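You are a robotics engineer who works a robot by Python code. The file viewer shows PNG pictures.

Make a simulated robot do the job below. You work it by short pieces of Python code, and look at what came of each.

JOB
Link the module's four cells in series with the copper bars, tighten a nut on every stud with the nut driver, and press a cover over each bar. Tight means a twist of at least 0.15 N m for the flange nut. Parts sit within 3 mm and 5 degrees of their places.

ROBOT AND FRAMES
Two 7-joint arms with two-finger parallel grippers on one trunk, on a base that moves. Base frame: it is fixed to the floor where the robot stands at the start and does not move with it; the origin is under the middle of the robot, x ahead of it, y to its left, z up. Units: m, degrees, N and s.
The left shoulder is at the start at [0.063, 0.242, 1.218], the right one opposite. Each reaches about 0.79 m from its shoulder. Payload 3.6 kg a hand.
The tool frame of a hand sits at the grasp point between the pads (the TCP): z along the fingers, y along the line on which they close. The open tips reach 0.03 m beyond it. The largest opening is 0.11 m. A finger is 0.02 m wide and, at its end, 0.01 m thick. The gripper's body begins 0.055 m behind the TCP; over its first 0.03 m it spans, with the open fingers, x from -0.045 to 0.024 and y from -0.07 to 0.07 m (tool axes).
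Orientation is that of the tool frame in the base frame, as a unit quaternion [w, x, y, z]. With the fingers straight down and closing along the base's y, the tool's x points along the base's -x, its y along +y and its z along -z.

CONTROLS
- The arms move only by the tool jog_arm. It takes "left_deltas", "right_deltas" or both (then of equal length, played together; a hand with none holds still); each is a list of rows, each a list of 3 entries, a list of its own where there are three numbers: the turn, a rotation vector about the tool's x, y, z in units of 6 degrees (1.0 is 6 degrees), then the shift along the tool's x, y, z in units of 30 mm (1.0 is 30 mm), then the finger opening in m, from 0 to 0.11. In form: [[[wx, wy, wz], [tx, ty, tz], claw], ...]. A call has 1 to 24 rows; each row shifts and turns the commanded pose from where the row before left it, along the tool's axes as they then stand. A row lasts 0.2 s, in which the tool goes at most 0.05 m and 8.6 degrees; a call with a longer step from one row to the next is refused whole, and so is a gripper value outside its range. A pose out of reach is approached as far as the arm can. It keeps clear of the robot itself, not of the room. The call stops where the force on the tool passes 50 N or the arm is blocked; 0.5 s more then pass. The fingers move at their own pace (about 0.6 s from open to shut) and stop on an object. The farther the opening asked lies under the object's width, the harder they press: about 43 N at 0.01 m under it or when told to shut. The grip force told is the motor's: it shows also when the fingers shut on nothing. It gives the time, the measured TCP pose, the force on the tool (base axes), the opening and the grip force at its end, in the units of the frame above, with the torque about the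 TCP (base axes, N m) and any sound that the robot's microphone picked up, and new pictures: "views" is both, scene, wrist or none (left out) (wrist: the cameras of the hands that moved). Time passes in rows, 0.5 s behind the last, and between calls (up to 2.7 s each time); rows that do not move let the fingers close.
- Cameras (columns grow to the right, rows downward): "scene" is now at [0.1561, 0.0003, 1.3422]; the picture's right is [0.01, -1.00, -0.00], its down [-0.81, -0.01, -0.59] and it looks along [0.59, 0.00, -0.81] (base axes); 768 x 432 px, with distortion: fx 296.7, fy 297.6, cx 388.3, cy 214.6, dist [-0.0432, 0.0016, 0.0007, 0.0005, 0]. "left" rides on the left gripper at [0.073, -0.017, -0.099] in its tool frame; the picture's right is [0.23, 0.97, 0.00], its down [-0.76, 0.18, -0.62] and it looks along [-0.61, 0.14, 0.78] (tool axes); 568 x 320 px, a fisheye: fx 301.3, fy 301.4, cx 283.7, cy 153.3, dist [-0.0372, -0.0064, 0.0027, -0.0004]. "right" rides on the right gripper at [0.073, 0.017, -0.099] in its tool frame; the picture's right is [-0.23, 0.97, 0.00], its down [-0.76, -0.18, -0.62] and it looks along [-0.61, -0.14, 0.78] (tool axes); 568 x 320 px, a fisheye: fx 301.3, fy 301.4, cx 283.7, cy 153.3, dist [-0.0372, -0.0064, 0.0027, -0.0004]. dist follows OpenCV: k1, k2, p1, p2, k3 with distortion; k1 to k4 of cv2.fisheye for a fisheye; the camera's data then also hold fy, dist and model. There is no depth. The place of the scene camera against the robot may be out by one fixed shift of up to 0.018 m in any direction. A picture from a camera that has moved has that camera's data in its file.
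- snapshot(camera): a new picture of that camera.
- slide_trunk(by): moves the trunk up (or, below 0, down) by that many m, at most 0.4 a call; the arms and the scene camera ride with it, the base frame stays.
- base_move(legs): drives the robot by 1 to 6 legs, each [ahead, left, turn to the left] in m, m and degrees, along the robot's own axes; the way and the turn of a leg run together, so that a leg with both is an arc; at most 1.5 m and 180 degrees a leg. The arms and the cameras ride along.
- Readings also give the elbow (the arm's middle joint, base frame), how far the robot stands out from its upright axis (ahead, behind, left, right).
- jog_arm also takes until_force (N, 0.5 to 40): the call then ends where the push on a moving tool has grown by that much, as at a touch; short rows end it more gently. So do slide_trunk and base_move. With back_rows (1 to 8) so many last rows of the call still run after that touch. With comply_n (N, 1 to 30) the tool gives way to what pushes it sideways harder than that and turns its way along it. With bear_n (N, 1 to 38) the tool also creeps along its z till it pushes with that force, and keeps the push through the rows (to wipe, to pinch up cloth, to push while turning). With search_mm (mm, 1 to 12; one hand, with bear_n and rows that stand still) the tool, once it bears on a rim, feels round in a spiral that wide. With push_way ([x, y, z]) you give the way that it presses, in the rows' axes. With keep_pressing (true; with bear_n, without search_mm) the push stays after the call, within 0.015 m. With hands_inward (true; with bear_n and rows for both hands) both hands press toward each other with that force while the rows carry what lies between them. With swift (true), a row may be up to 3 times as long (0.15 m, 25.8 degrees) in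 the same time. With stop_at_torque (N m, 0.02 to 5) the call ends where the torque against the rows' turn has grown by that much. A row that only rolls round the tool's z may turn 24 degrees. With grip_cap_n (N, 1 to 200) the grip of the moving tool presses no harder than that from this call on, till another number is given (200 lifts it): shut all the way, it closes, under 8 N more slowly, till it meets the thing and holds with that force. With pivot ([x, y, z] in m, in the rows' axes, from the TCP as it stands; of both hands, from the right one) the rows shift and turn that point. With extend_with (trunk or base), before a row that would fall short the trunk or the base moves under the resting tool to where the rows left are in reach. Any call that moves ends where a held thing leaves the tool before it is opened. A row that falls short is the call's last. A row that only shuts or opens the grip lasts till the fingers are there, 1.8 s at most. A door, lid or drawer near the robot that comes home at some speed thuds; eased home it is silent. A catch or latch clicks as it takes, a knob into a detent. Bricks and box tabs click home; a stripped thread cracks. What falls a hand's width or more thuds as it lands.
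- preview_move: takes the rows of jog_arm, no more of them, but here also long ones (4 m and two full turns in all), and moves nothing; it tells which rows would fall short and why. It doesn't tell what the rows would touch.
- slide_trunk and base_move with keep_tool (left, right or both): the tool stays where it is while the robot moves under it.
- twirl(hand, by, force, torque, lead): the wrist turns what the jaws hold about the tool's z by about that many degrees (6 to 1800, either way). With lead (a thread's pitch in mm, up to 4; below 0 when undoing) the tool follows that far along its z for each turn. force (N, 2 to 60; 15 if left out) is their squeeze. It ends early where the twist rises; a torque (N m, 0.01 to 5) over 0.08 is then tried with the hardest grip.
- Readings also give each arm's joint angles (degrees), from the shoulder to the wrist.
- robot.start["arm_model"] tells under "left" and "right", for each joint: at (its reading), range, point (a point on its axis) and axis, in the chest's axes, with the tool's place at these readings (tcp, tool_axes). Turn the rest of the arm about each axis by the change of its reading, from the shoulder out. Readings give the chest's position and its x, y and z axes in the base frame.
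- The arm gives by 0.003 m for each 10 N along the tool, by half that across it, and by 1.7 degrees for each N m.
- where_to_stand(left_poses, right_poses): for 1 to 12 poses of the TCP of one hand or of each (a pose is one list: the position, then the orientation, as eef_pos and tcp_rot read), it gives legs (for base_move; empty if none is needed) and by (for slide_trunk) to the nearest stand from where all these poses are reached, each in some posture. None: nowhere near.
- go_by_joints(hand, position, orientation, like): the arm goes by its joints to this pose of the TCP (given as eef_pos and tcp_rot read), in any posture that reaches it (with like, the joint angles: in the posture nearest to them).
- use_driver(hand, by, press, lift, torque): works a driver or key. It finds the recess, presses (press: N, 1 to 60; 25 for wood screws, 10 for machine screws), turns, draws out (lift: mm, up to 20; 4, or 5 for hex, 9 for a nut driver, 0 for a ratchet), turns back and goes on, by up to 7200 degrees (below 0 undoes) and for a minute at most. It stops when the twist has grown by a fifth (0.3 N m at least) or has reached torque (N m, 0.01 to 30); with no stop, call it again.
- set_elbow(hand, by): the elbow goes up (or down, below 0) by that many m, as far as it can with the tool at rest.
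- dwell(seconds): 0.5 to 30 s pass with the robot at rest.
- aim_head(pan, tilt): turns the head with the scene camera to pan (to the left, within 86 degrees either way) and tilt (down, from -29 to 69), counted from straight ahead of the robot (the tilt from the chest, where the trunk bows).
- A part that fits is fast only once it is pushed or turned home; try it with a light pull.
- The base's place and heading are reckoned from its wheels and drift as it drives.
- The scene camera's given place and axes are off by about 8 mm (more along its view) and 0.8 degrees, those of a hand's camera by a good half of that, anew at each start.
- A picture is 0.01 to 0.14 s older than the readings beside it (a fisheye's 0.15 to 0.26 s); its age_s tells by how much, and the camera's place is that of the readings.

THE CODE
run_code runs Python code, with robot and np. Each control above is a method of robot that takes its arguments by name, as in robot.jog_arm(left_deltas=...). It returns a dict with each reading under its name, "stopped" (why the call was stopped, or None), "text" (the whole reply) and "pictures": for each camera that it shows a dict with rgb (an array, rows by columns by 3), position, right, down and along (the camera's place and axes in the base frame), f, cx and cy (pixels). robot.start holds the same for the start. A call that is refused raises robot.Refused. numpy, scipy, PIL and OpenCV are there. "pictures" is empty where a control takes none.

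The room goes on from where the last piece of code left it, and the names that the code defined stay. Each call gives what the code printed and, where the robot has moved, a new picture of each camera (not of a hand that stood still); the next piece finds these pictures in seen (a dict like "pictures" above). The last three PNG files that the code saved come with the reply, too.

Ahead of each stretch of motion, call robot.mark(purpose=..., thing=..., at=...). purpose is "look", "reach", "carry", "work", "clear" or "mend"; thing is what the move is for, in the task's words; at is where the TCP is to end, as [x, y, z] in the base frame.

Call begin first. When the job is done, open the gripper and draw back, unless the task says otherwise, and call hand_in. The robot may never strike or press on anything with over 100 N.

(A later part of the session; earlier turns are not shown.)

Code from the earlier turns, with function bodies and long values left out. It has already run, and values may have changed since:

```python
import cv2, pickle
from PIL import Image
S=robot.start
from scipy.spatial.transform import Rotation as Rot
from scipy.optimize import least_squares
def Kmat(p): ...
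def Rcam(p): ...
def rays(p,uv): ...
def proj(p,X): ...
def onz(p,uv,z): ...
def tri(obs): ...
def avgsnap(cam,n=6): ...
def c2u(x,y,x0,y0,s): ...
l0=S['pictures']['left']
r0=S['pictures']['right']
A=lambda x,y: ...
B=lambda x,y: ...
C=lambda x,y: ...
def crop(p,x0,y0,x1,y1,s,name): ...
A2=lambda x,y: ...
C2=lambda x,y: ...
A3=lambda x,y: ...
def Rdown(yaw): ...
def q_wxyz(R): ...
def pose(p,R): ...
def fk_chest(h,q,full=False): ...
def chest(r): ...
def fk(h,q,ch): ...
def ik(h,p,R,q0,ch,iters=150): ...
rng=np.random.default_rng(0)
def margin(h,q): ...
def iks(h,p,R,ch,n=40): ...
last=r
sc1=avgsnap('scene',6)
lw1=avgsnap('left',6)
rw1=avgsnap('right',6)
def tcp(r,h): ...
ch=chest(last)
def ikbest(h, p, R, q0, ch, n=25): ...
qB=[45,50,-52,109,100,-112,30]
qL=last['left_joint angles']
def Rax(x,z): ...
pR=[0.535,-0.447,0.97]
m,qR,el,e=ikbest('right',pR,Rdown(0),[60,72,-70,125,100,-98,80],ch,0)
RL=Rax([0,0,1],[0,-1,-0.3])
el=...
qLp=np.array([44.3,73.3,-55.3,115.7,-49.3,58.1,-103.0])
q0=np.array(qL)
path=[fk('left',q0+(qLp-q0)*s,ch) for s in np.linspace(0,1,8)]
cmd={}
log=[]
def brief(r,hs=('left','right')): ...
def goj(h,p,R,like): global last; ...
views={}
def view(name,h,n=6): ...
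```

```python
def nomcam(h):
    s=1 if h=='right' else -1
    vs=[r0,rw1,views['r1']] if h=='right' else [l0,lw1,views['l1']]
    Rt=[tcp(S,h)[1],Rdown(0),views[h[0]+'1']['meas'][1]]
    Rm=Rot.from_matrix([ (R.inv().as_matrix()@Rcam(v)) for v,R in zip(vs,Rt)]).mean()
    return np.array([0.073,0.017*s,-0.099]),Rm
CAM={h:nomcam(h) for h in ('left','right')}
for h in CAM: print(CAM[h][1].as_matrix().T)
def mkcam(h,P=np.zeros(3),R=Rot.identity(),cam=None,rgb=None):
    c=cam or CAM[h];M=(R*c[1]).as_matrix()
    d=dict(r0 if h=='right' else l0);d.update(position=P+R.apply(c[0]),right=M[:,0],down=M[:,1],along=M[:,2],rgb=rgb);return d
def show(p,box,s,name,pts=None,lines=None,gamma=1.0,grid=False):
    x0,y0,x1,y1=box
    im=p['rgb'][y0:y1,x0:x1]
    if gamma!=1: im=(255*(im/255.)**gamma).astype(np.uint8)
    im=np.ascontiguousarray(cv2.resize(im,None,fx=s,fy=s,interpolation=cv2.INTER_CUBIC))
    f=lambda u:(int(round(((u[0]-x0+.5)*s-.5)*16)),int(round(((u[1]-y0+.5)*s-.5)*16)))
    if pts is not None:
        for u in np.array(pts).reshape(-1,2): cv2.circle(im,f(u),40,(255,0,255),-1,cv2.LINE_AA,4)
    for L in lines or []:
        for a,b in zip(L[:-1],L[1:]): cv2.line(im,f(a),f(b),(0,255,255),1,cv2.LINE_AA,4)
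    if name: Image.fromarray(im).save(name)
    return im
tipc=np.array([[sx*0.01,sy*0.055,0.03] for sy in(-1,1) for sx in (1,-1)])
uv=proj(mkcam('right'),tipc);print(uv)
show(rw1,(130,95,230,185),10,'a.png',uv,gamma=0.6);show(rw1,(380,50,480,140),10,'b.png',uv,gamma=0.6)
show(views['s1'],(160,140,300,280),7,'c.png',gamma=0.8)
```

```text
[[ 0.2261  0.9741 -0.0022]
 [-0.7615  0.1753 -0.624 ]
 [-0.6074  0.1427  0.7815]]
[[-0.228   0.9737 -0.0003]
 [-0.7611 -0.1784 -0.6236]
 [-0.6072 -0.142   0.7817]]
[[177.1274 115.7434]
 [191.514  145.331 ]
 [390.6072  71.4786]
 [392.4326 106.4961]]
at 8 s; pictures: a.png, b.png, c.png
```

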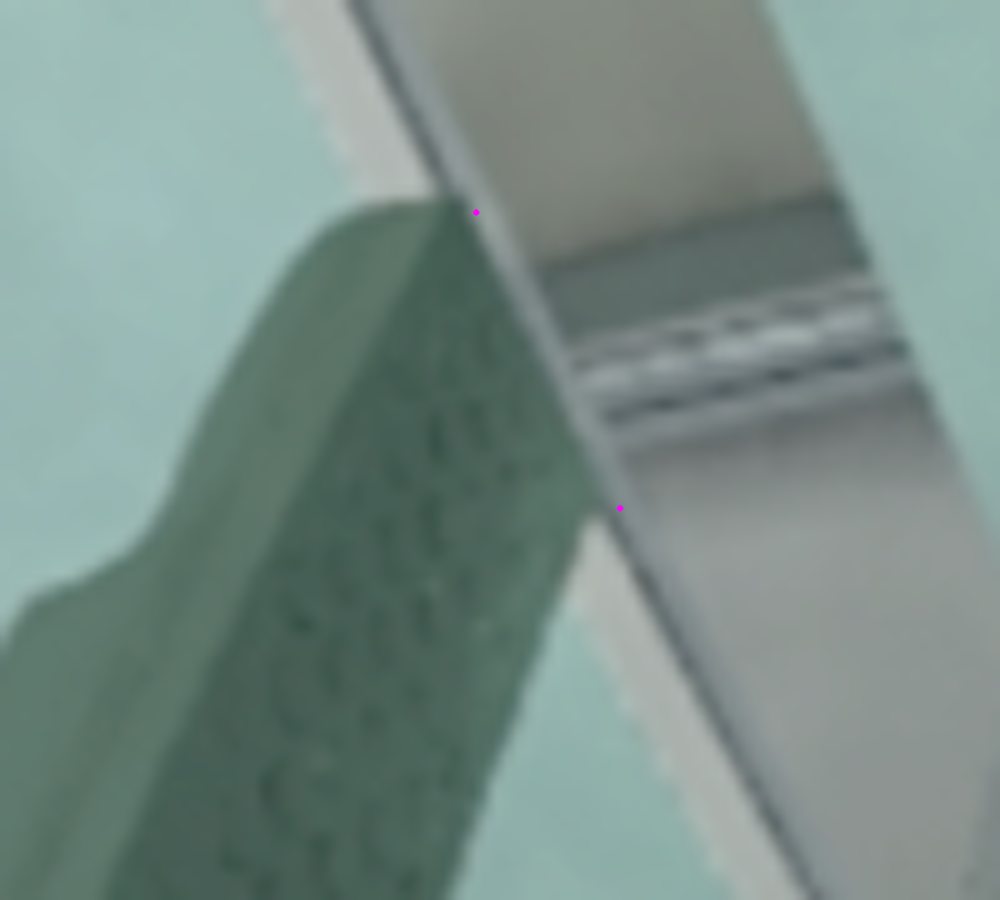

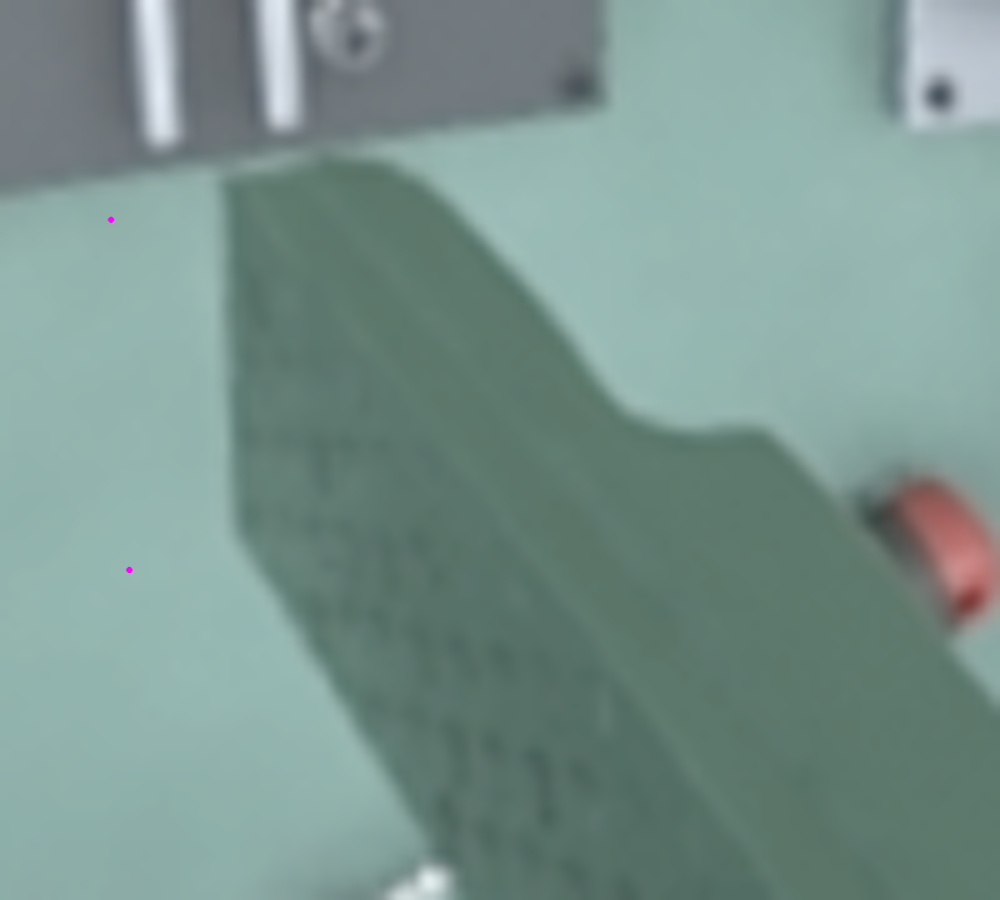

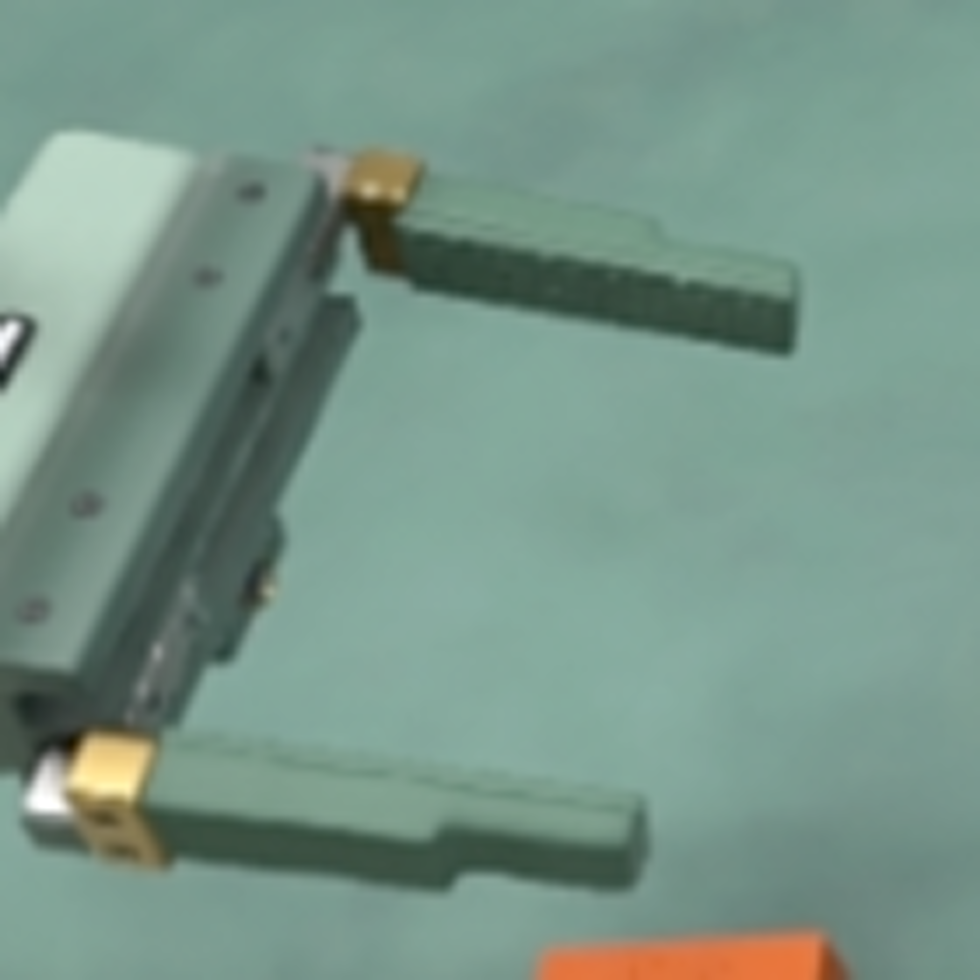

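```python
from scipy.ndimage import map_coordinates, gaussian_filter
def edges(p,X,T,rng_=2.5,minmag=4,chan=None,sign=0):
    """X: 3D pts, T: tangents. returns idx, uv, normal, mag"""
    img=p['rgb'].astype(float)
    u=proj(p,X);t=proj(p,X+1e-4*T)-u;t/=np.linalg.norm(t,axis=1,keepdims=True);n=np.c_[t[:,1],-t[:,0]]
    s=np.arange(-rng_-1,rng_+1.01,0.125)
    if '_sp' not in p:
        from scipy.ndimage import spline_filter
        p['_sp']=[spline_filter(gaussian_filter(img[:,:,c],0.4),3) for c in range(3)]
    Q=u[:,None,:]+n[:,None,:]*s[None,:,None]
    V=np.stack([map_coordinates(p['_sp'][c],[Q[...,1],Q[...,0]],order=3,prefilter=False,mode='nearest') for c in range(3)],-1)
    G=(V[:,8:]-V[:,:-8]);ss=s[4:-4]
    if chan is None: g=np.linalg.norm(G,axis=2)/1.732
    else:
        g=G@np.array(chan,float); g=g*sign if sign else np.abs(g)
    k=g.argmax(1);ar=np.arange(len(X))
    ok=(k>0)&(k<len(ss)-1)&(g[ar,k]>minmag)&(u[:,0]>3)&(u[:,0]<img.shape[1]-4)&(u[:,1]>3)&(u[:,1]<img.shape[0]-4)
    k=np.clip(k,1,len(ss)-2);a,b,c=g[ar,k-1],g[ar,k],g[ar,k+1]
    d=ss[k]+0.125*0.5*(a-c)/np.minimum(a-2*b+c,-1e-9)
    return np.where(ok)[0],(u+n*d[:,None])[ok],n[ok],b[ok]
def seg(a,b,n,m=0.1):
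    a=np.array(a,float);b=np.array(b,float);s=np.linspace(m,1-m,n)[:,None]
    return a+(b-a)*s,np.tile((b-a)/np.linalg.norm(b-a),(n,1))
def circ(c,r,n,a0=0,a1=360):
    a=np.radians(np.linspace(a0,a1,n,endpoint=False))
    return np.array(c)+r*np.c_[np.cos(a),np.sin(a),0*a],np.c_[-np.sin(a),np.cos(a),0*a]
def cat(L): return np.vstack([a for a,b in L]),np.vstack([b for a,b in L])
def finger_model(w,zt=0.03,hw=0.01):
    L=[]
    for sy in(-1,1):
        y=sy*w/2
        L+=[seg([-hw,y,zt],[hw,y,zt],10),seg([-hw,y,zt],[-hw,y,-0.02],14,0.04),seg([hw,y,zt],[hw,y,-0.02],14,0.04)]
    return cat(L)
def camp(h,x,base=None):
    b=base or NOM[h];return (b[0]+x[:3]*1e-3,Rot.from_rotvec(np.radians(x[3:6]))*b[1])
NOM={h:CAM[h] for h in CAM}
obs={'right':np.array([[175.55,114.05],[190.05,143.5],[401.75,67.35],[403.35,103.05]]),
     'left':np.array([c2u(*q,0,0,2.5) for q in [(439,176),(435,260),(979,287),(945,358)]])}
camx={}
for h,p in [('right',views['r1']),('left',views['l1'])]:
    f=lambda x:np.r_[((proj(mkcam(h,cam=camp(h,x)),tipc)-obs[h])/0.5).ravel(),x[:3]/5,x[3:]/0.4]
    x=least_squares(f,np.zeros(6)).x;print(h,x,f(x)[:8]*0.5)
    X,T=finger_model(0.11)
    for it in range(3):
        c=mkcam(h,cam=camp(h,x),rgb=p['rgb']);i,uv,n,mg=edges(c,X,T,1.5,3)
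        f=lambda x:np.r_[((proj(mkcam(h,cam=camp(h,x)),X[i])-uv)*n).sum(1)/0.5,x[:3]/5,x[3:]/0.4]
        s=least_squares(f,x,loss='soft_l1');x=s.x
    print(x,len(i),np.std(s.fun[:-6])*0.5,np.sqrt(np.diag(np.linalg.inv(s.jac.T@s.jac))));camx[h]=x;CAM[h]=camp(h,x)
    show(c,(130,50,480,230),4,h+'.png',uv,[proj(mkcam(h),X[a:b]) for a,b in [(0,10),(10,24),(24,38),(38,48),(48,62),(62,76)]],gamma=0.7)
```

```text
right [-4.407  -3.4532  7.3283  0.0631 -0.3013 -0.0092] [-0.2356 -0.9307  0.5785  0.9481  0.0287 -0.6362 -0.3737  0.6927]
[-4.8201 -4.1613  7.118  -0.1865 -0.2875 -0.1395] 62 0.5302397608866515 [0.5406 0.754  0.3958 0.1992 0.3075 0.2299]
left [-1.0126  0.5122  1.4784  0.1196 -0.3244  0.0214] [ 0.1741 -0.843   0.1074  0.985   0.3137 -0.8017 -0.6342  0.731 ]
[-1.653   1.97    0.6808  0.621  -0.0703  0.0254] 75 0.47741630989257744 [0.4629 0.6819 0.3452 0.1683 0.2433 0.217 ]
at 8 s; pictures: right.png, left.png
```

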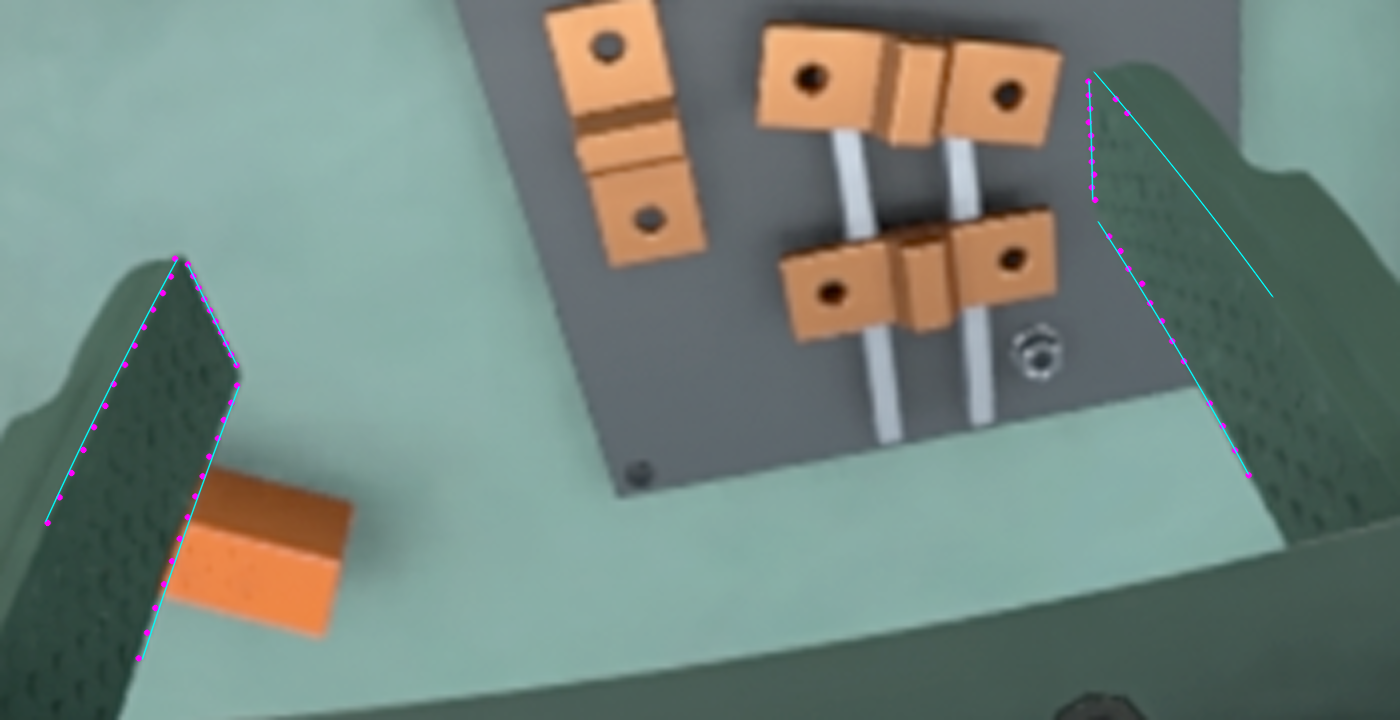

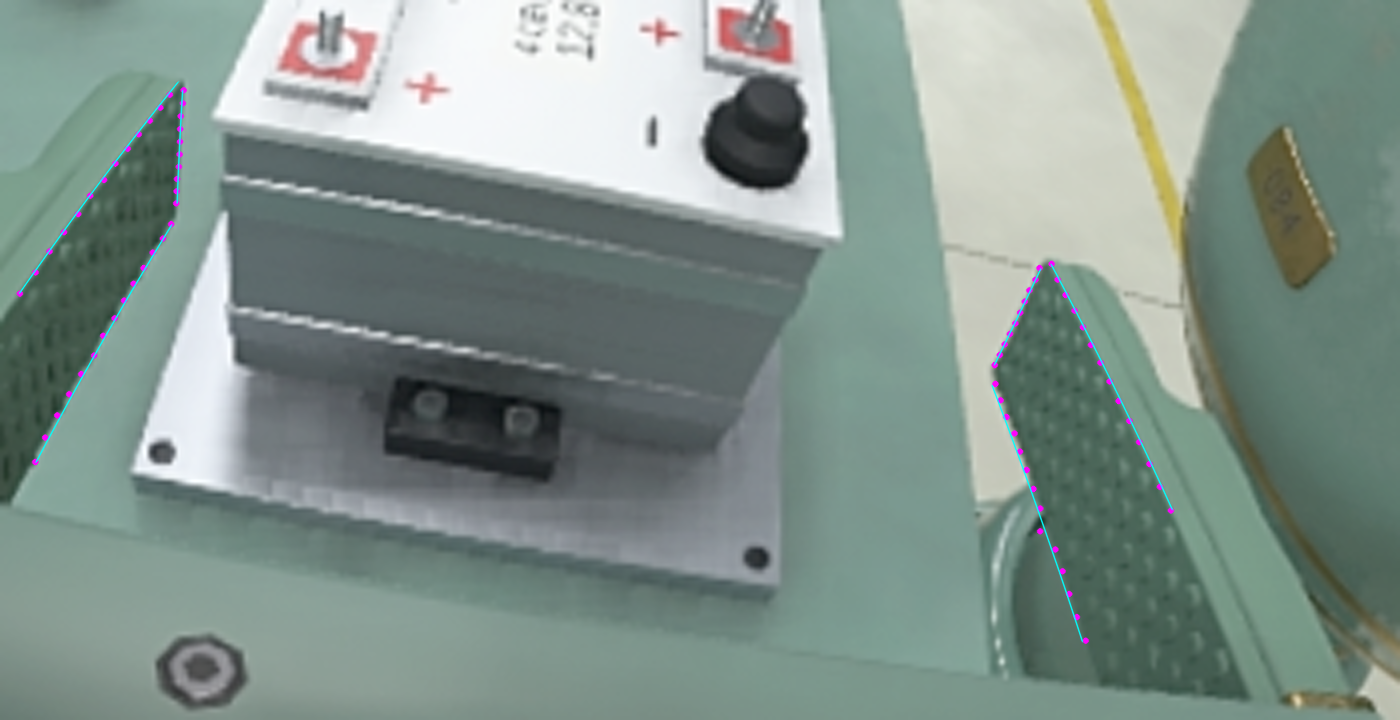

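```python
for nm,p,h in [('r_0',rw1,'right'),('l_0',lw1,'left')]:
    p['name']=nm;p['hand']=h;p['cmd']=None;p['w']=0.11
    Rt=Rot.from_matrix(Rcam(p))*NOM[h][1].inv();Pt=p['position']-Rt.apply(NOM[h][0])
    Pm={'left':[0.5465,-0.1207,1.2256],'right':[0.5113,-0.579,1.2266]}[h]
    Pf={'left':[0.5464,-0.1221,1.2262],'right':[0.5106,-0.579,1.2259]}[h]
    p['P0']=((Pt+Pm+Pf)/3,Rt,1.0,0.15);views[nm]=p
def prior(p):
    if 'P0' in p: return p['P0']
    if p['hand']=='scene': return (p['position'],Rot.from_matrix(Rcam(p)),12,1.0)
    return (p['cmd'][0],p['cmd'][1],0.6,0.15)
def vpose(p,x=None):
    P,R,_,_=prior(p);x=p.get('x',np.zeros(6)) if x is None else x
    return P+x[:3]*1e-3,Rot.from_rotvec(np.radians(x[3:]))*R
def vcam(p,x=None,cam=None):
    P,R=vpose(p,x)
    if p['hand']=='scene':
        M=R.as_matrix();d=dict(p);d.update(position=P,right=M[:,0],down=M[:,1],along=M[:,2]);return d
    d=mkcam(p['hand'],P,R,cam,p['rgb'])
    if '_sp' not in p:
        from scipy.ndimage import spline_filter
        p['_sp']=[spline_filter(gaussian_filter(p['rgb'][:,:,c].astype(float),0.4),3) for c in range(3)]
    d['_sp']=p['_sp'];return d
def rect(c,ctr,half,res=0.0002,R=None):
    hx,hy=(half,half) if np.isscalar(half) else half
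    a=np.arange(-hx,hx+1e-9,res);b=np.arange(-hy,hy+1e-9,res)
    G=np.stack(np.meshgrid(-a,-b,indexing='ij'),-1)   # up = +x, left = +y
    X=np.concatenate([G,np.zeros(G.shape[:2]+(1,))],-1).reshape(-1,3)
    if R is not None: X=R.apply(X)
    X=X+ctr;uv=proj(c,X).reshape(G.shape[:2]+(2,)).astype(np.float32)
    im=cv2.remap(c['rgb'],uv[...,0],uv[...,1],cv2.INTER_CUBIC)
    return im,X.reshape(G.shape[:2]+(3,)),uv
def blob(c,X,rad,it=4):
    X=np.array(X,float)
    for k in range(it):
        im,G,uv=rect(c,X,rad*1.2,rad/20);im=im.astype(float)
        if uv[...,0].min()<1 or uv[...,1].min()<1 or uv[...,0].max()>c['rgb'].shape[1]-2 or uv[...,1].max()>c['rgb'].shape[0]-2: return None
        d=np.linalg.norm(G-X,axis=2);bg=np.median(im[(d>rad)&(d<rad*1.2)],0)
        e=np.linalg.norm(im-bg,axis=2)*(d<rad);mx=np.percentile(e[d<rad],97)
        if mx<15: return None
        w=np.clip((e/mx-0.3)/0.3,0,1);X=(G*w[...,None]).sum((0,1))/w.sum()
    return proj(c,X)[0]
A4=lambda x,y:c2u(x,y,300,120,4)
init={'b1L':(933,555,.843),'b1R':(1019,554,.843),'b2L':(954,635,.843),'b2R':(1049,658,.843),'b3F':(1101,605,.833),'b3N':(1131,690,.833),
 'tFL':(785,472,.831),'tFR':(1081,471,.831),'tNL':(885,878,.831),'tNR':(1241,868,.831),
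 'pFL':(151,457,.838),'pFR':(615,455,.838),'pNL':(114,809,.838),'pNR':(670,805,.838),
 'mF1':(237,446,.942),'mF2':(341,446,.942),'mF3':(444,445,.942),'mF4':(548,444,.942),'mN1':(229,573,.942),'mN2':(342,572,.942),'mN3':(453,571,.942),'mN4':(564,570,.942)}
PT={k:onz(sc1,[A4(v[0],v[1])],v[2])[0] for k,v in init.items()}
RAD={k:{'b':0.0055,'t':0.005,'p':0.006,'m':0.0075}[k[0]] for k in PT}
OBS={}
def addobs(vn,key,uv,refine=True):
    c=vcam(views[vn])
    if refine:
        X=onz(c,[uv],PT[key][2])[0];u=blob(c,X,RAD[key])
        if u is None or np.linalg.norm(u-uv)>2.5: print('skip',vn,key);return
        uv=u
    OBS[vn,key]=np.array(uv)
for k,v in init.items(): addobs('s1',k,A4(v[0],v[1]))
D=lambda x,y:c2u(x,y,0,0,2.5)
for k,q in dict(b1L=(958,287),b1R=(845,307),b2L=(955,184),b2R=(832,174),b3F=(731,262),b3N=(705,154),tFR=(724,421)).items(): addobs('r1',k,D(*q))
for k,q in dict(b1L=(1030,92),b1R=(975,99),b2L=(1028,37),b2R=(972,28),b3F=(918,72),b3N=(910,16),tFR=(903,173),tFL=(1094,146),pFR=(1185,148),mF4=(1315,125),mF3=(1350,124),mF2=(1382,124),mN4=(1318,50),mN3=(1355,51),mN2=(1390,54)).items(): addobs('r_0',k,D(*q))
for k,q in dict(b1L=(337,47),b1R=(289,45),tFR=(240,103),tFL=(409,116),pFR=(516,144),pFL=(837,205),mF4=(577,124),mF3=(652,137),mF2=(727,151),mF1=(800,167),mN4=(593,29),mN3=(671,42),mN2=(750,57),mN1=(827,75)).items(): addobs('l_0',k,D(*q))
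for k,q in dict(pFL=(426,407),pNL=(798,473),mF1=(592,180),mF2=(610,118),mF3=(626,71),mF4=(637,30),mN1=(733,207),mN2=(737,145),mN3=(741,94),mN4=(744,51)).items(): addobs('l1',k,D(*q))
FOBS={}
def addfing(vn,w=None):
    p=views[vn];h=p['hand'];w=w or p['w'];X,T=finger_model(w,hw=fpar[0]*1e-3)
    c=mkcam(h,rgb=p['rgb']);i,uv,n,mg=edges(c,X,T,1.5,4);FOBS[vn]=(w,i,uv,n);return c,uv
fpar=np.array([9.6,0.0]) # half width, opening offset
addfing('r1',0.11);addfing('l1',0.11);addfing('l_0',0.11)
from scipy.sparse import lil_matrix
def BA(verbose=True):
    global fpar
    vn=sorted({a for a,b in OBS});ks=sorted({b for a,b in OBS})
    x0=np.r_[camx['left'],camx['right'],fpar,np.concatenate([views[v].get('x',np.zeros(6)) for v in vn]),np.concatenate([PT[k]*1e3 for k in ks])]
    o=14+6*len(vn);by={v:[k for k in ks if (v,k) in OBS] for v in vn}
    def f(x,split=False):
        cams={'left':camp('left',x[:6]),'right':camp('right',x[6:12])};R=[];P={k:x[o+3*j:o+3*j+3]*1e-3 for j,k in enumerate(ks)};per={}
        for j,v in enumerate(vn):
            p=views[v];xv=x[14+6*j:20+6*j];c=vcam(p,xv,cams.get(p['hand']));_,_,sp,sr=prior(p)
            e=proj(c,[P[k] for k in by[v]])-np.array([OBS[v,k] for k in by[v]]);per[v]=e
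            R+=[e.ravel()/0.2,xv[:3]/sp,xv[3:]/sr]
        for v,(w,i,uv,n) in FOBS.items():
            h=views[v]['hand'];X,T=finger_model(w+x[13]*1e-3,hw=x[12]*1e-3)
            e=((proj(mkcam(h,cam=cams[h]),X[i])-uv)*n).sum(1);per['f'+v]=e;R.append(e/1.0)
        R+=[x[:3]/5,x[3:6]/0.4,x[6:9]/5,x[9:12]/0.4,[(x[12]-10)/0.5,x[13]/0.5]]
        R+=[(P[k]-PT[k])/0.03 for k in ks]
        return per if split else np.concatenate(R)
    s=least_squares(f,x0,loss='soft_l1',f_scale=2,max_nfev=25);x=s.x;sd=np.sqrt(np.diag(np.linalg.inv(s.jac.T@s.jac)))
    camx['left']=x[:6];camx['right']=x[6:12];fpar=x[12:14]
    for h in camx: CAM[h]=camp(h,camx[h])
    for j,v in enumerate(vn): views[v]['x']=x[14+6*j:20+6*j]
    per=f(x,True)
    for j,k in enumerate(ks): PT[k]=x[o+3*j:o+3*j+3]*1e-3
    print('camL',x[:6].round(2),sd[:6].round(2));print('camR',x[6:12].round(2),sd[6:12].round(2),'fing',fpar.round(2))
    for v in per:
        print(v,'rms %.2f'%np.sqrt(np.mean(per[v]**2)),views[v]['x'].round(2) if v in views else '',[(k,e.round(1)) for k,e in zip(by[v],per[v]) if np.abs(e).max()>0.6] if v in by else '')
    if verbose:
        for j,k in enumerate(ks): print(k,(PT[k]*1e3).round(1),sd[o+3*j:o+3*j+3].round(1))
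BA()
```

```text
camL [-1.56  2.43  0.16  0.74  0.    0.2 ] [0.43 0.44 0.64 0.11 0.14 0.14]
camR [-4.65 -3.56  6.81 -0.03 -0.26 -0.05] [0.45 0.45 0.65 0.14 0.19 0.13] fing [9.6  0.29]
l1 rms 0.04 [ 0.11 -0.05 -0.27  0.04  0.05  0.16] []
l_0 rms 0.07 [-0.36  0.12  0.64  0.08 -0.02 -0.08] []
r1 rms 0.12 [-0.03 -0.21  0.09 -0.02  0.01 -0.05] []
r_0 rms 0.16 [ 0.09  0.71  0.    0.07 -0.05  0.02] []
s1 rms 0.11 [ 6.05 -1.54 -5.48 -0.19  0.48 -0.29] []
fr1 rms 0.34  
fl1 rms 0.35  
fl_0 rms 0.55  
b1L [ 617.3 -377.7  840.4] [0.8 0.7 1.1]
b1R [ 617.7 -419.6  840.3] [0.8 0.7 1.2]
b2L [ 576.7 -376.2  840.4] [0.8 0.7 1.2]
b2R [ 565.9 -416.6  840.1] [0.8 0.7 1.3]
b3F [ 592.9 -456.   836.5] [1.  0.7 1.5]
b3N [ 553.8 -455.5  831.7] [0.8 0.7 1.4]
mF1 [617.4 -57.4 934.5] [0.6 0.7 0.8]
mF2 [617.6 -99.  934.7] [0.6 0.7 0.9]
mF3 [ 618.  -140.9  934.6] [0.7 0.7 0.9]
mF4 [ 618.4 -182.5  934.6] [0.7 0.7 0.9]
mN1 [561.5 -57.6 934.6] [0.6 0.7 0.8]
mN2 [561.8 -99.5 934.7] [0.6 0.7 0.9]
mN3 [ 562.3 -141.4  934.5] [0.6 0.7 0.9]
mN4 [ 562.7 -183.2  934.3] [0.7 0.7 0.9]
pFL [676.2  -3.1 833.1] [1.  0.8 1.3]
pFR [ 677.9 -235.7  832.8] [0.9 0.7 1.2]
pNL [502.6  -4.3 833.1] [0.9 0.8 1.2]
pNR [ 503.  -235.8  838.3] [ 8.   7.5 28. ]
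tFL [ 669.1 -321.2  829.6] [0.9 0.7 1.2]
tFR [ 671.1 -475.   828.4] [1.  0.8 1.4]
tNL [ 474.8 -321.6  831.2] [ 6.1 11.7 27. ]
tNR [ 475.9 -472.9  829.9] [ 5.5 17.4 23.9]
at 8 s; pictures: none, as the robot has not moved
```

```python
def rshow(c,ctr,half,name,res=0.0001,step=0.01,R=None,gamma=1.0,polys=None):
    ctr=np.array(ctr,float);im,G,uv=rect(c,ctr,half,res,R)
    if gamma!=1: im=(255*(im/255.)**gamma).astype(np.uint8)
    im=np.ascontiguousarray(im);H,W=im.shape[:2];hx,hy=(half,half) if np.isscalar(half) else half
    o=ctr if R is None else np.zeros(3)
    for x in np.arange(np.ceil((o[0]-hx)/step)*step,o[0]+hx,step):
        r_=int(round((o[0]+hx-x)/res));cv2.line(im,(0,r_),(12,r_),(255,255,0),1);cv2.putText(im,'%d'%round(x*1e3),(14,r_+4),0,0.45,(255,255,0),1)
        for y in np.arange(np.ceil((o[1]-hy)/step)*step,o[1]+hy,step):
            c_=int(round((o[1]+hy-y)/res));cv2.drawMarker(im,(c_,r_),(0,255,255),cv2.MARKER_CROSS,7,1)
    for y in np.arange(np.ceil((o[1]-hy)/step)*step,o[1]+hy,step):
        c_=int(round((o[1]+hy-y)/res));cv2.line(im,(c_,0),(c_,12),(255,255,0),1);cv2.putText(im,'%d'%round(y*1e3),(c_-18,26),0,0.45,(255,255,0),1)
    for P in polys or []:
        Q=np.array(P)-ctr
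        if R is not None: Q=R.inv().apply(Q)
        pts=np.c_[(hy-Q[:,1])/res,(hx-Q[:,0])/res];cv2.polylines(im,[np.round(pts*16).astype(np.int32)],True,(255,0,255),1,cv2.LINE_AA,4)
    if name: Image.fromarray(im).save(name)
    return im
rshow(vcam(views['r1']),[0.575,-0.44,0.8315],(0.05,0.04),'a.png')
rshow(vcam(views['r1']),[0.59,-0.397,0.8403],(0.05,0.05),'b.png')
rshow(vcam(views['l1']),[0.60,-0.10,0.9346],(0.085,0.085),'c.png',res=0.00015)
```

```text
at 8 s; pictures: a.png, b.png, c.png
```

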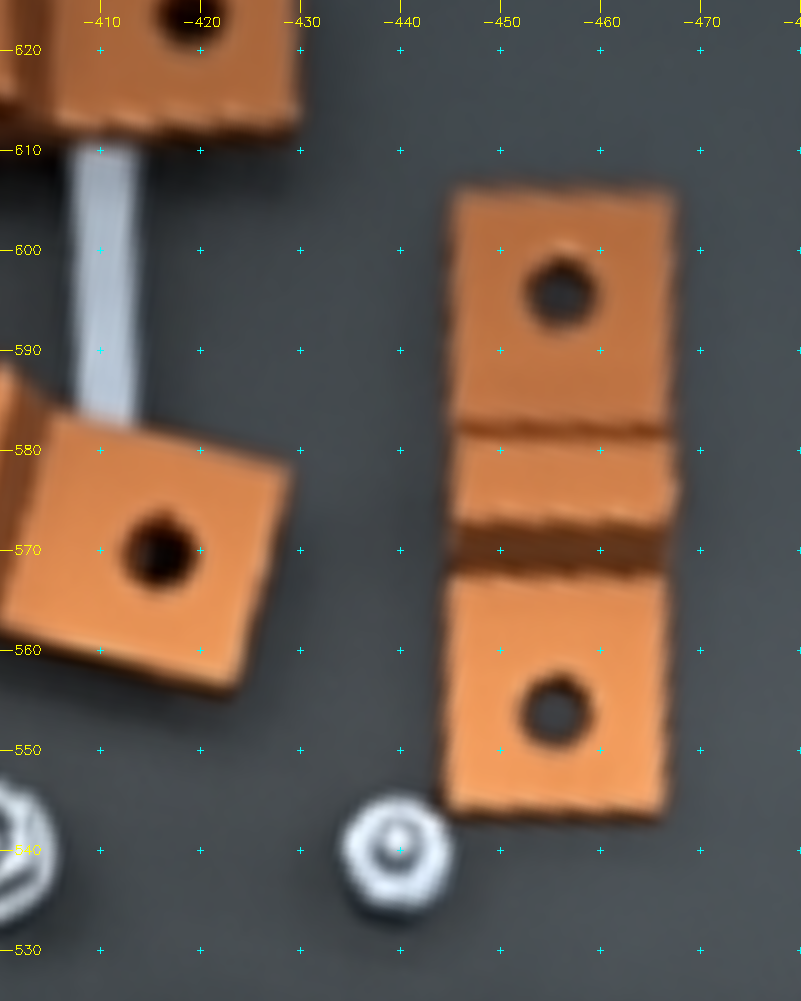

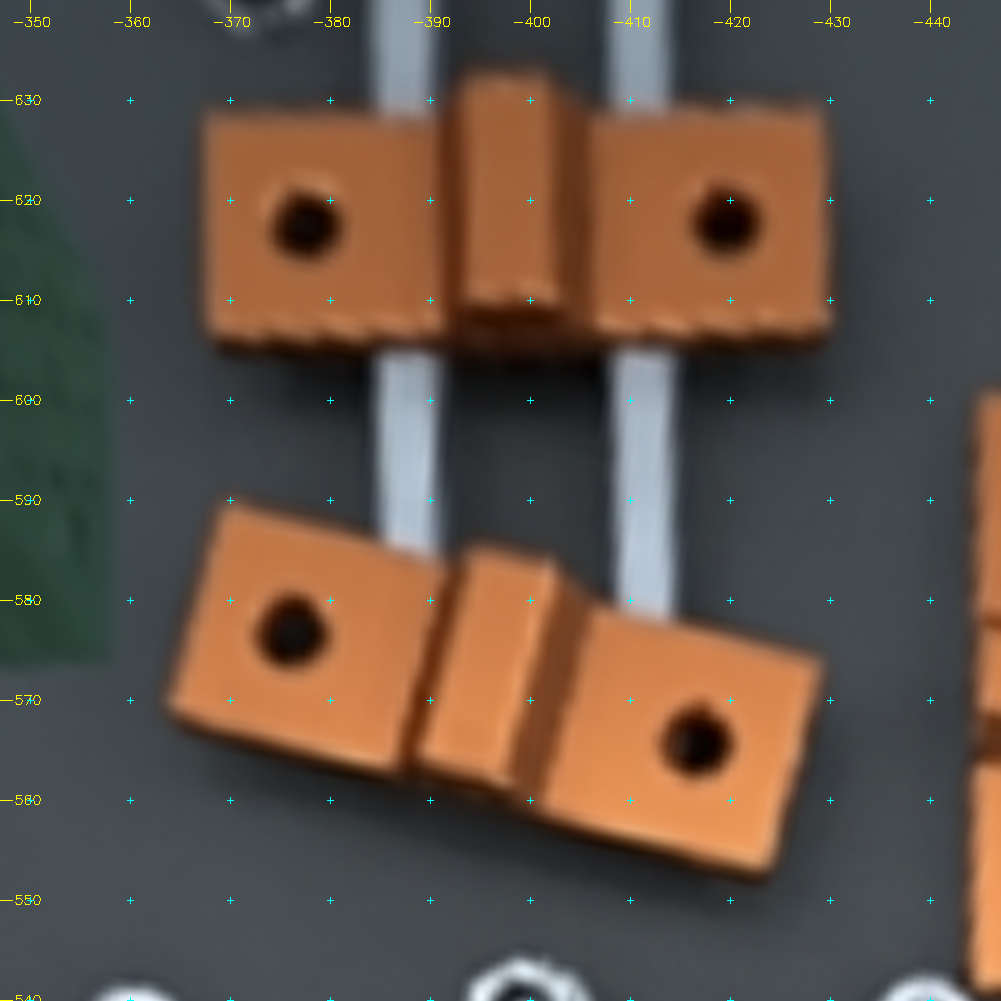

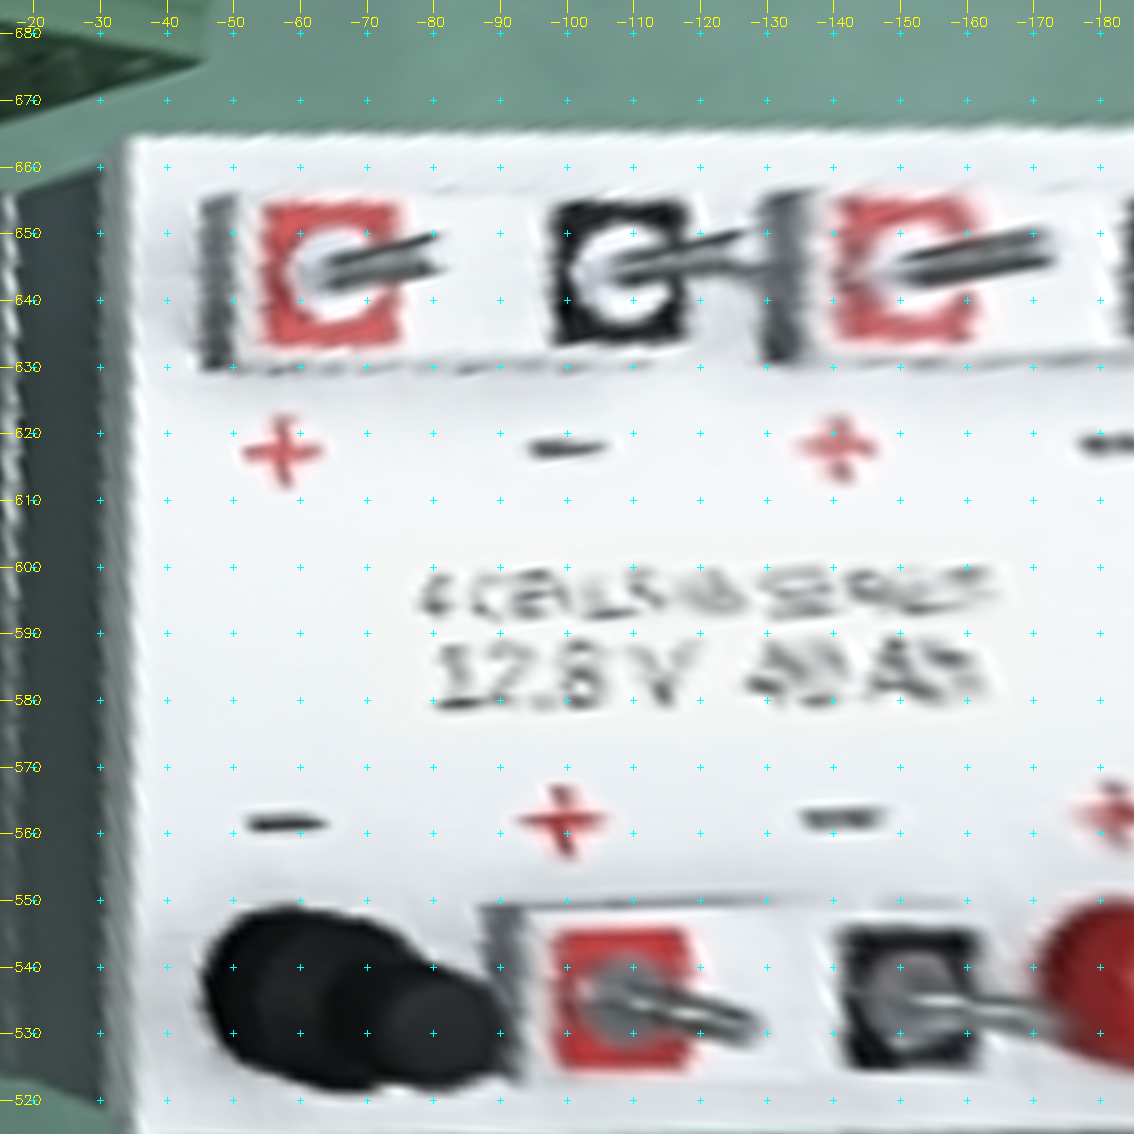

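```python
from scipy.spatial.transform import Slerp
from scipy.interpolate import PchipInterpolator
grip={'left':0.11,'right':0.11}
def plan(h,wps,vmax=0.04,amax=7.5,n=None,ease=True):
    """wps: list of (p,R[,w]); returns list of (p,R,w)"""
    P=[cmd[h][0]];Rs=[cmd[h][1]];W=[grip[h]]
    for w in wps:
        P.append(np.array(w[0],float));Rs.append(w[1] if w[1] is not None else Rs[-1]);W.append(w[2] if len(w)>2 else W[-1])
    P=np.array(P);c=[0]
    for i in range(1,len(P)):
        c.append(c[-1]+max(np.linalg.norm(P[i]-P[i-1])/vmax,np.degrees((Rs[i]*Rs[i-1].inv()).magnitude())/amax,0.5))
    c=np.array(c);sl=Slerp(c,Rot.concatenate(Rs));ip=PchipInterpolator(c,P) if len(P)>2 else (lambda s:P[0]+(P[1]-P[0])*s/c[1])
    N=n or int(np.ceil(c[-1]+(1.3 if ease and c[-1]>1 else 0)))
    while True:
        v=np.ones(N)
        if ease and N>=3: v[0]=0.6;v[-1]=0.35;v[-2]=min(v[-2],0.8)
        s=np.minimum(np.cumsum(v)/v.sum()*c[-1],c[-1])
        out=[(ip(x),sl(x),float(np.interp(x,c,W))) for x in s]
        pp=[P[0]]+[o[0] for o in out];rr=[Rs[0]]+[o[1] for o in out]
        if max(np.linalg.norm(np.diff(pp,axis=0),axis=1))<0.049 and max(np.degrees((a*b.inv()).magnitude()) for a,b in zip(rr[1:],rr[:-1]))<8.5: return out
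        N+=1
def torows(h,tr,start=None):
    p,R=start or cmd[h];rows=[]
    for q,Q,w in tr:
        rows.append([list(map(float,np.degrees((R.inv()*Q).as_rotvec())/6)),list(map(float,R.inv().apply(q-p)/0.03)),float(np.clip(w,0,0.11))]);p,R=q,Q
    return rows
def run(trs,quiet=False,**kw):
    global last
    N=max(len(t) for t in trs.values())
    for h in trs: trs[h]=list(trs[h])+[trs[h][-1]]*(N-len(trs[h]))
    for a in range(0,N,24):
        args={h+'_deltas':torows(h,t[a:a+24]) for h,t in trs.items()}
        r=robot.jog_arm(**args,**kw);last=r;log.append(r)
        for h,t in trs.items():
            e=t[a:a+24][-1];cmd[h]=(e[0],e[1]);grip[h]=e[2]
        if r['stopped']: break
    if not quiet or r['stopped']: brief(r,list(trs))
    return r
def move(h,wps,vmax=0.04,amax=7.5,n=None,ease=True,**kw): return run({h:plan(h,wps,vmax,amax,n,ease)},**kw)
def prev(h,wps):
    rows=torows(h,plan(h,wps))
    print(robot.preview_move(**{h+'_deltas':rows[:24]})['text'])
ZT=0.8295
b3=np.array([0.5746,-0.4558,ZT+0.03])
robot.mark(purpose="reach",thing="copper bar",at=list(b3))
r=move('right',[(b3+[0,0,0.018],Rdown(-0.6),0.034)],vmax=0.03)
print(r['text'])
p=view('r2','right');show(p,(134,0,434,200),4.5,'a.png')
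rshow(vcam(p),[0.575,-0.45,0.8315],(0.045,0.04),'b.png');
```

```text
t 9.8 stopped None
right [ 0.574  -0.4564  0.8754] | meas-cmd [-0.6 -0.6 -2.1] mm [-0.1  0.2  0. ] deg F [0.3, -0.9, 0.7] M [0.01, 0.01, -0.01] w 0.0342 gf 0.0 q [53.2, 71.7, -69.3, 116.3, 96.4, -92.3, 72.5]
   right joints allow a turn about the tool's z of : [100.0, -240.0]
t: 9.8
left_eef_pos: [0.5807, 0.09, 1.0292]
left_tcp_rot: [0.422, 0.568, -0.566, 0.422]
left_wrist_force: [-0.5, 0.7, 0.0]
left_moment: [-0.04, 0.0, -0.01]
left_grip_width: 0.1099
left_finger_force: 0.0
left_joint angles: [42.5, 72.7, -53.4, 115.5, -50.4, 58.3, -102.3]
left_elbow: [0.3423, 0.4313, 1.1356]
right_eef_pos: [0.574, -0.4564, 0.8754]
right_tcp_rot: [-0.002, 0.005, 1.0, -0.001]
right_wrist_force: [0.3, -0.9, 0.7]
right_moment: [0.01, 0.01, -0.01]
right_grip_width: 0.0342
right_finger_force: 0.0
right_joint angles: [53.2, 71.7, -69.3, 116.3, 96.4, -92.3, 72.5]
right_elbow: [0.354, -0.6323, 1.1438]
right joints allow a turn about the tool's z of: [100.0, -240.0]
trunk travel left (down, up): [-0.333, 0.43]
robot x, y, heading: [0.2018, -0.1042, 0.1]
stands out: [0.451, 0.321, 0.605, 0.6]
chest position: [0.2407, -0.1016, 1.2215]
chest axes: [[0.993, -0.0013, -0.1183], [0.0013, 1.0, 0.0], [0.1183, -0.0002, 0.993]]
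head pan, tilt: [0.4, 53.8]
at 10 s; pictures: scene, right, a.png, b.png
```

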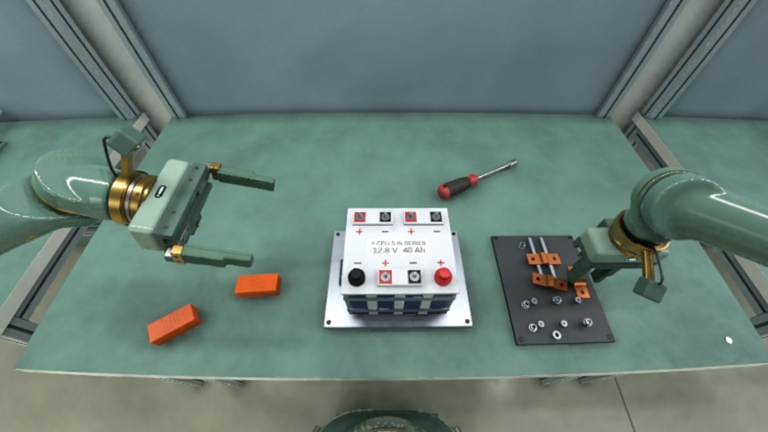

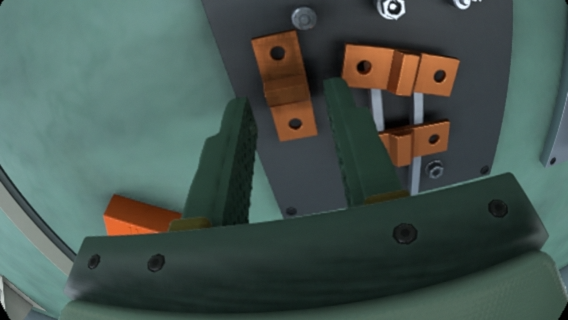

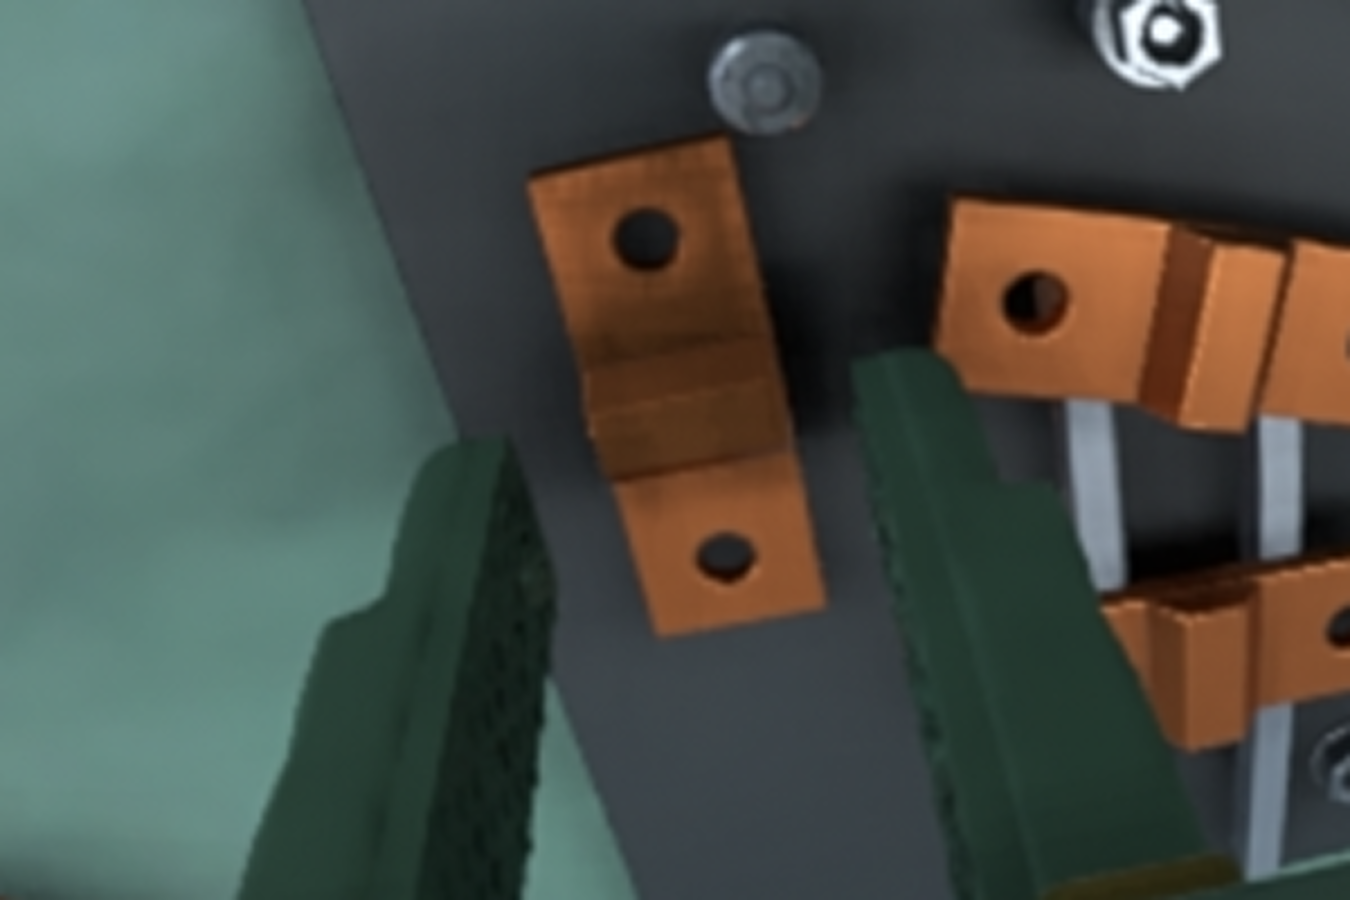

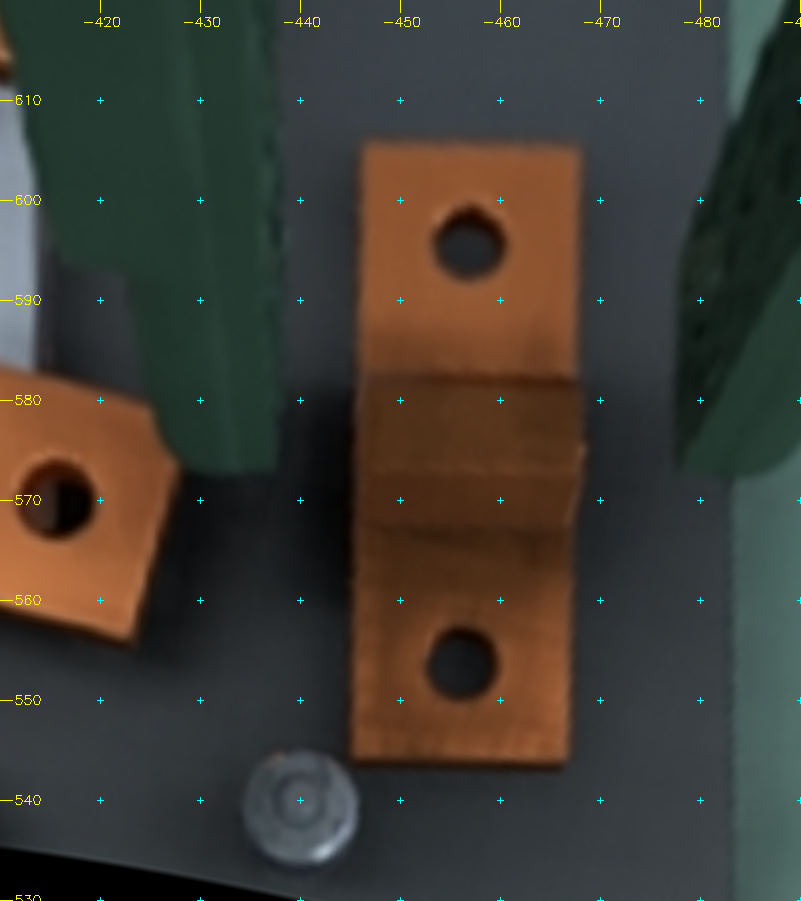

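```python
def auto(vn,keys,tol=2.5):
    c=vcam(views[vn])
    for k in keys:
        u0=proj(c,PT[k])[0]
        if not(3<u0[0]<c['rgb'].shape[1]-4 and 3<u0[1]<c['rgb'].shape[0]-4): print('out',k);continue
        u=blob(c,PT[k],RAD[k])
        if u is None or np.linalg.norm(u-u0)>tol: print('skip',vn,k,u,u0);continue
        OBS[vn,k]=u
PT['b3F']=np.array([0.5956,-0.4562,0.8315]);RAD['b3F']=0.005
for v in ['r1','r_0','s1']: auto(v,['b3F'])
auto('r2',['b3F','b3N','b2L','b2R','b1L','tFR','tFL'],3.5)
BA()
```

```text
camL [-1.57  2.47  0.16  0.75  0.    0.21] [0.42 0.43 0.63 0.11 0.14 0.14]
camR [-4.55 -3.54  6.89 -0.01 -0.31 -0.06] [0.42 0.41 0.63 0.13 0.16 0.13] fing [9.59 0.28]
l1 rms 0.05 [ 0.17 -0.05 -0.36  0.05  0.05  0.17] []
l_0 rms 0.08 [-0.26 -0.01  0.66  0.07 -0.01 -0.07] []
r1 rms 0.08 [-0.12 -0.53  0.06  0.01  0.03 -0.16] []
r2 rms 0.09 [ 0.01  0.37  0.03 -0.03 -0.07  0.16] []
r_0 rms 0.16 [ 0.02  0.56  0.1   0.05 -0.01 -0.  ] []
s1 rms 0.13 [ 6.1  -1.68 -5.44 -0.21  0.49 -0.29] [('b3F', array([-0.7, -0.2]))]
fr1 rms 0.34  
fl1 rms 0.35  
fl_0 rms 0.55  
b1L [ 617.4 -378.2  840.5] [0.6 0.5 0.9]
b1R [ 617.9 -420.1  840.1] [0.7 0.5 1. ]
b2L [ 576.9 -376.6  840.5] [0.6 0.5 0.9]
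b2R [ 566. -417.  840.] [0.6 0.5 1. ]
b3F [ 593.3 -456.2  835.5] [0.9 0.5 1.4]
b3N [ 553.8 -455.9  831.6] [0.6 0.5 1.2]
mF1 [617.5 -57.6 934.2] [0.6 0.6 0.8]
mF2 [617.8 -99.3 934.4] [0.6 0.6 0.8]
mF3 [ 618.2 -141.2  934.3] [0.6 0.6 0.8]
mF4 [ 618.6 -182.8  934.2] [0.6 0.6 0.9]
mN1 [561.6 -57.8 934.3] [0.6 0.6 0.8]
mN2 [561.9 -99.8 934.3] [0.6 0.6 0.8]
mN3 [ 562.4 -141.7  934.1] [0.6 0.6 0.8]
mN4 [ 562.8 -183.5  934. ] [0.6 0.6 0.9]
pFL [676.4  -3.2 832.6] [0.9 0.7 1.2]
pFR [ 678.1 -236.1  832.5] [0.8 0.6 1.1]
pNL [502.6  -4.5 832.7] [0.8 0.7 1.1]
pNR [ 503.  -236.1  838.4] [ 8.   7.5 27.9]
tFL [ 669.4 -321.6  828.8] [0.7 0.6 0.9]
tFR [ 671.3 -475.6  828.1] [0.8 0.6 1.1]
tNL [ 474.8 -321.9  831.3] [ 6.1 11.7 27. ]
tNR [ 475.9 -473.2  830.1] [ 5.5 17.4 23.8]
at 10 s; pictures: none, as the robot has not moved
```

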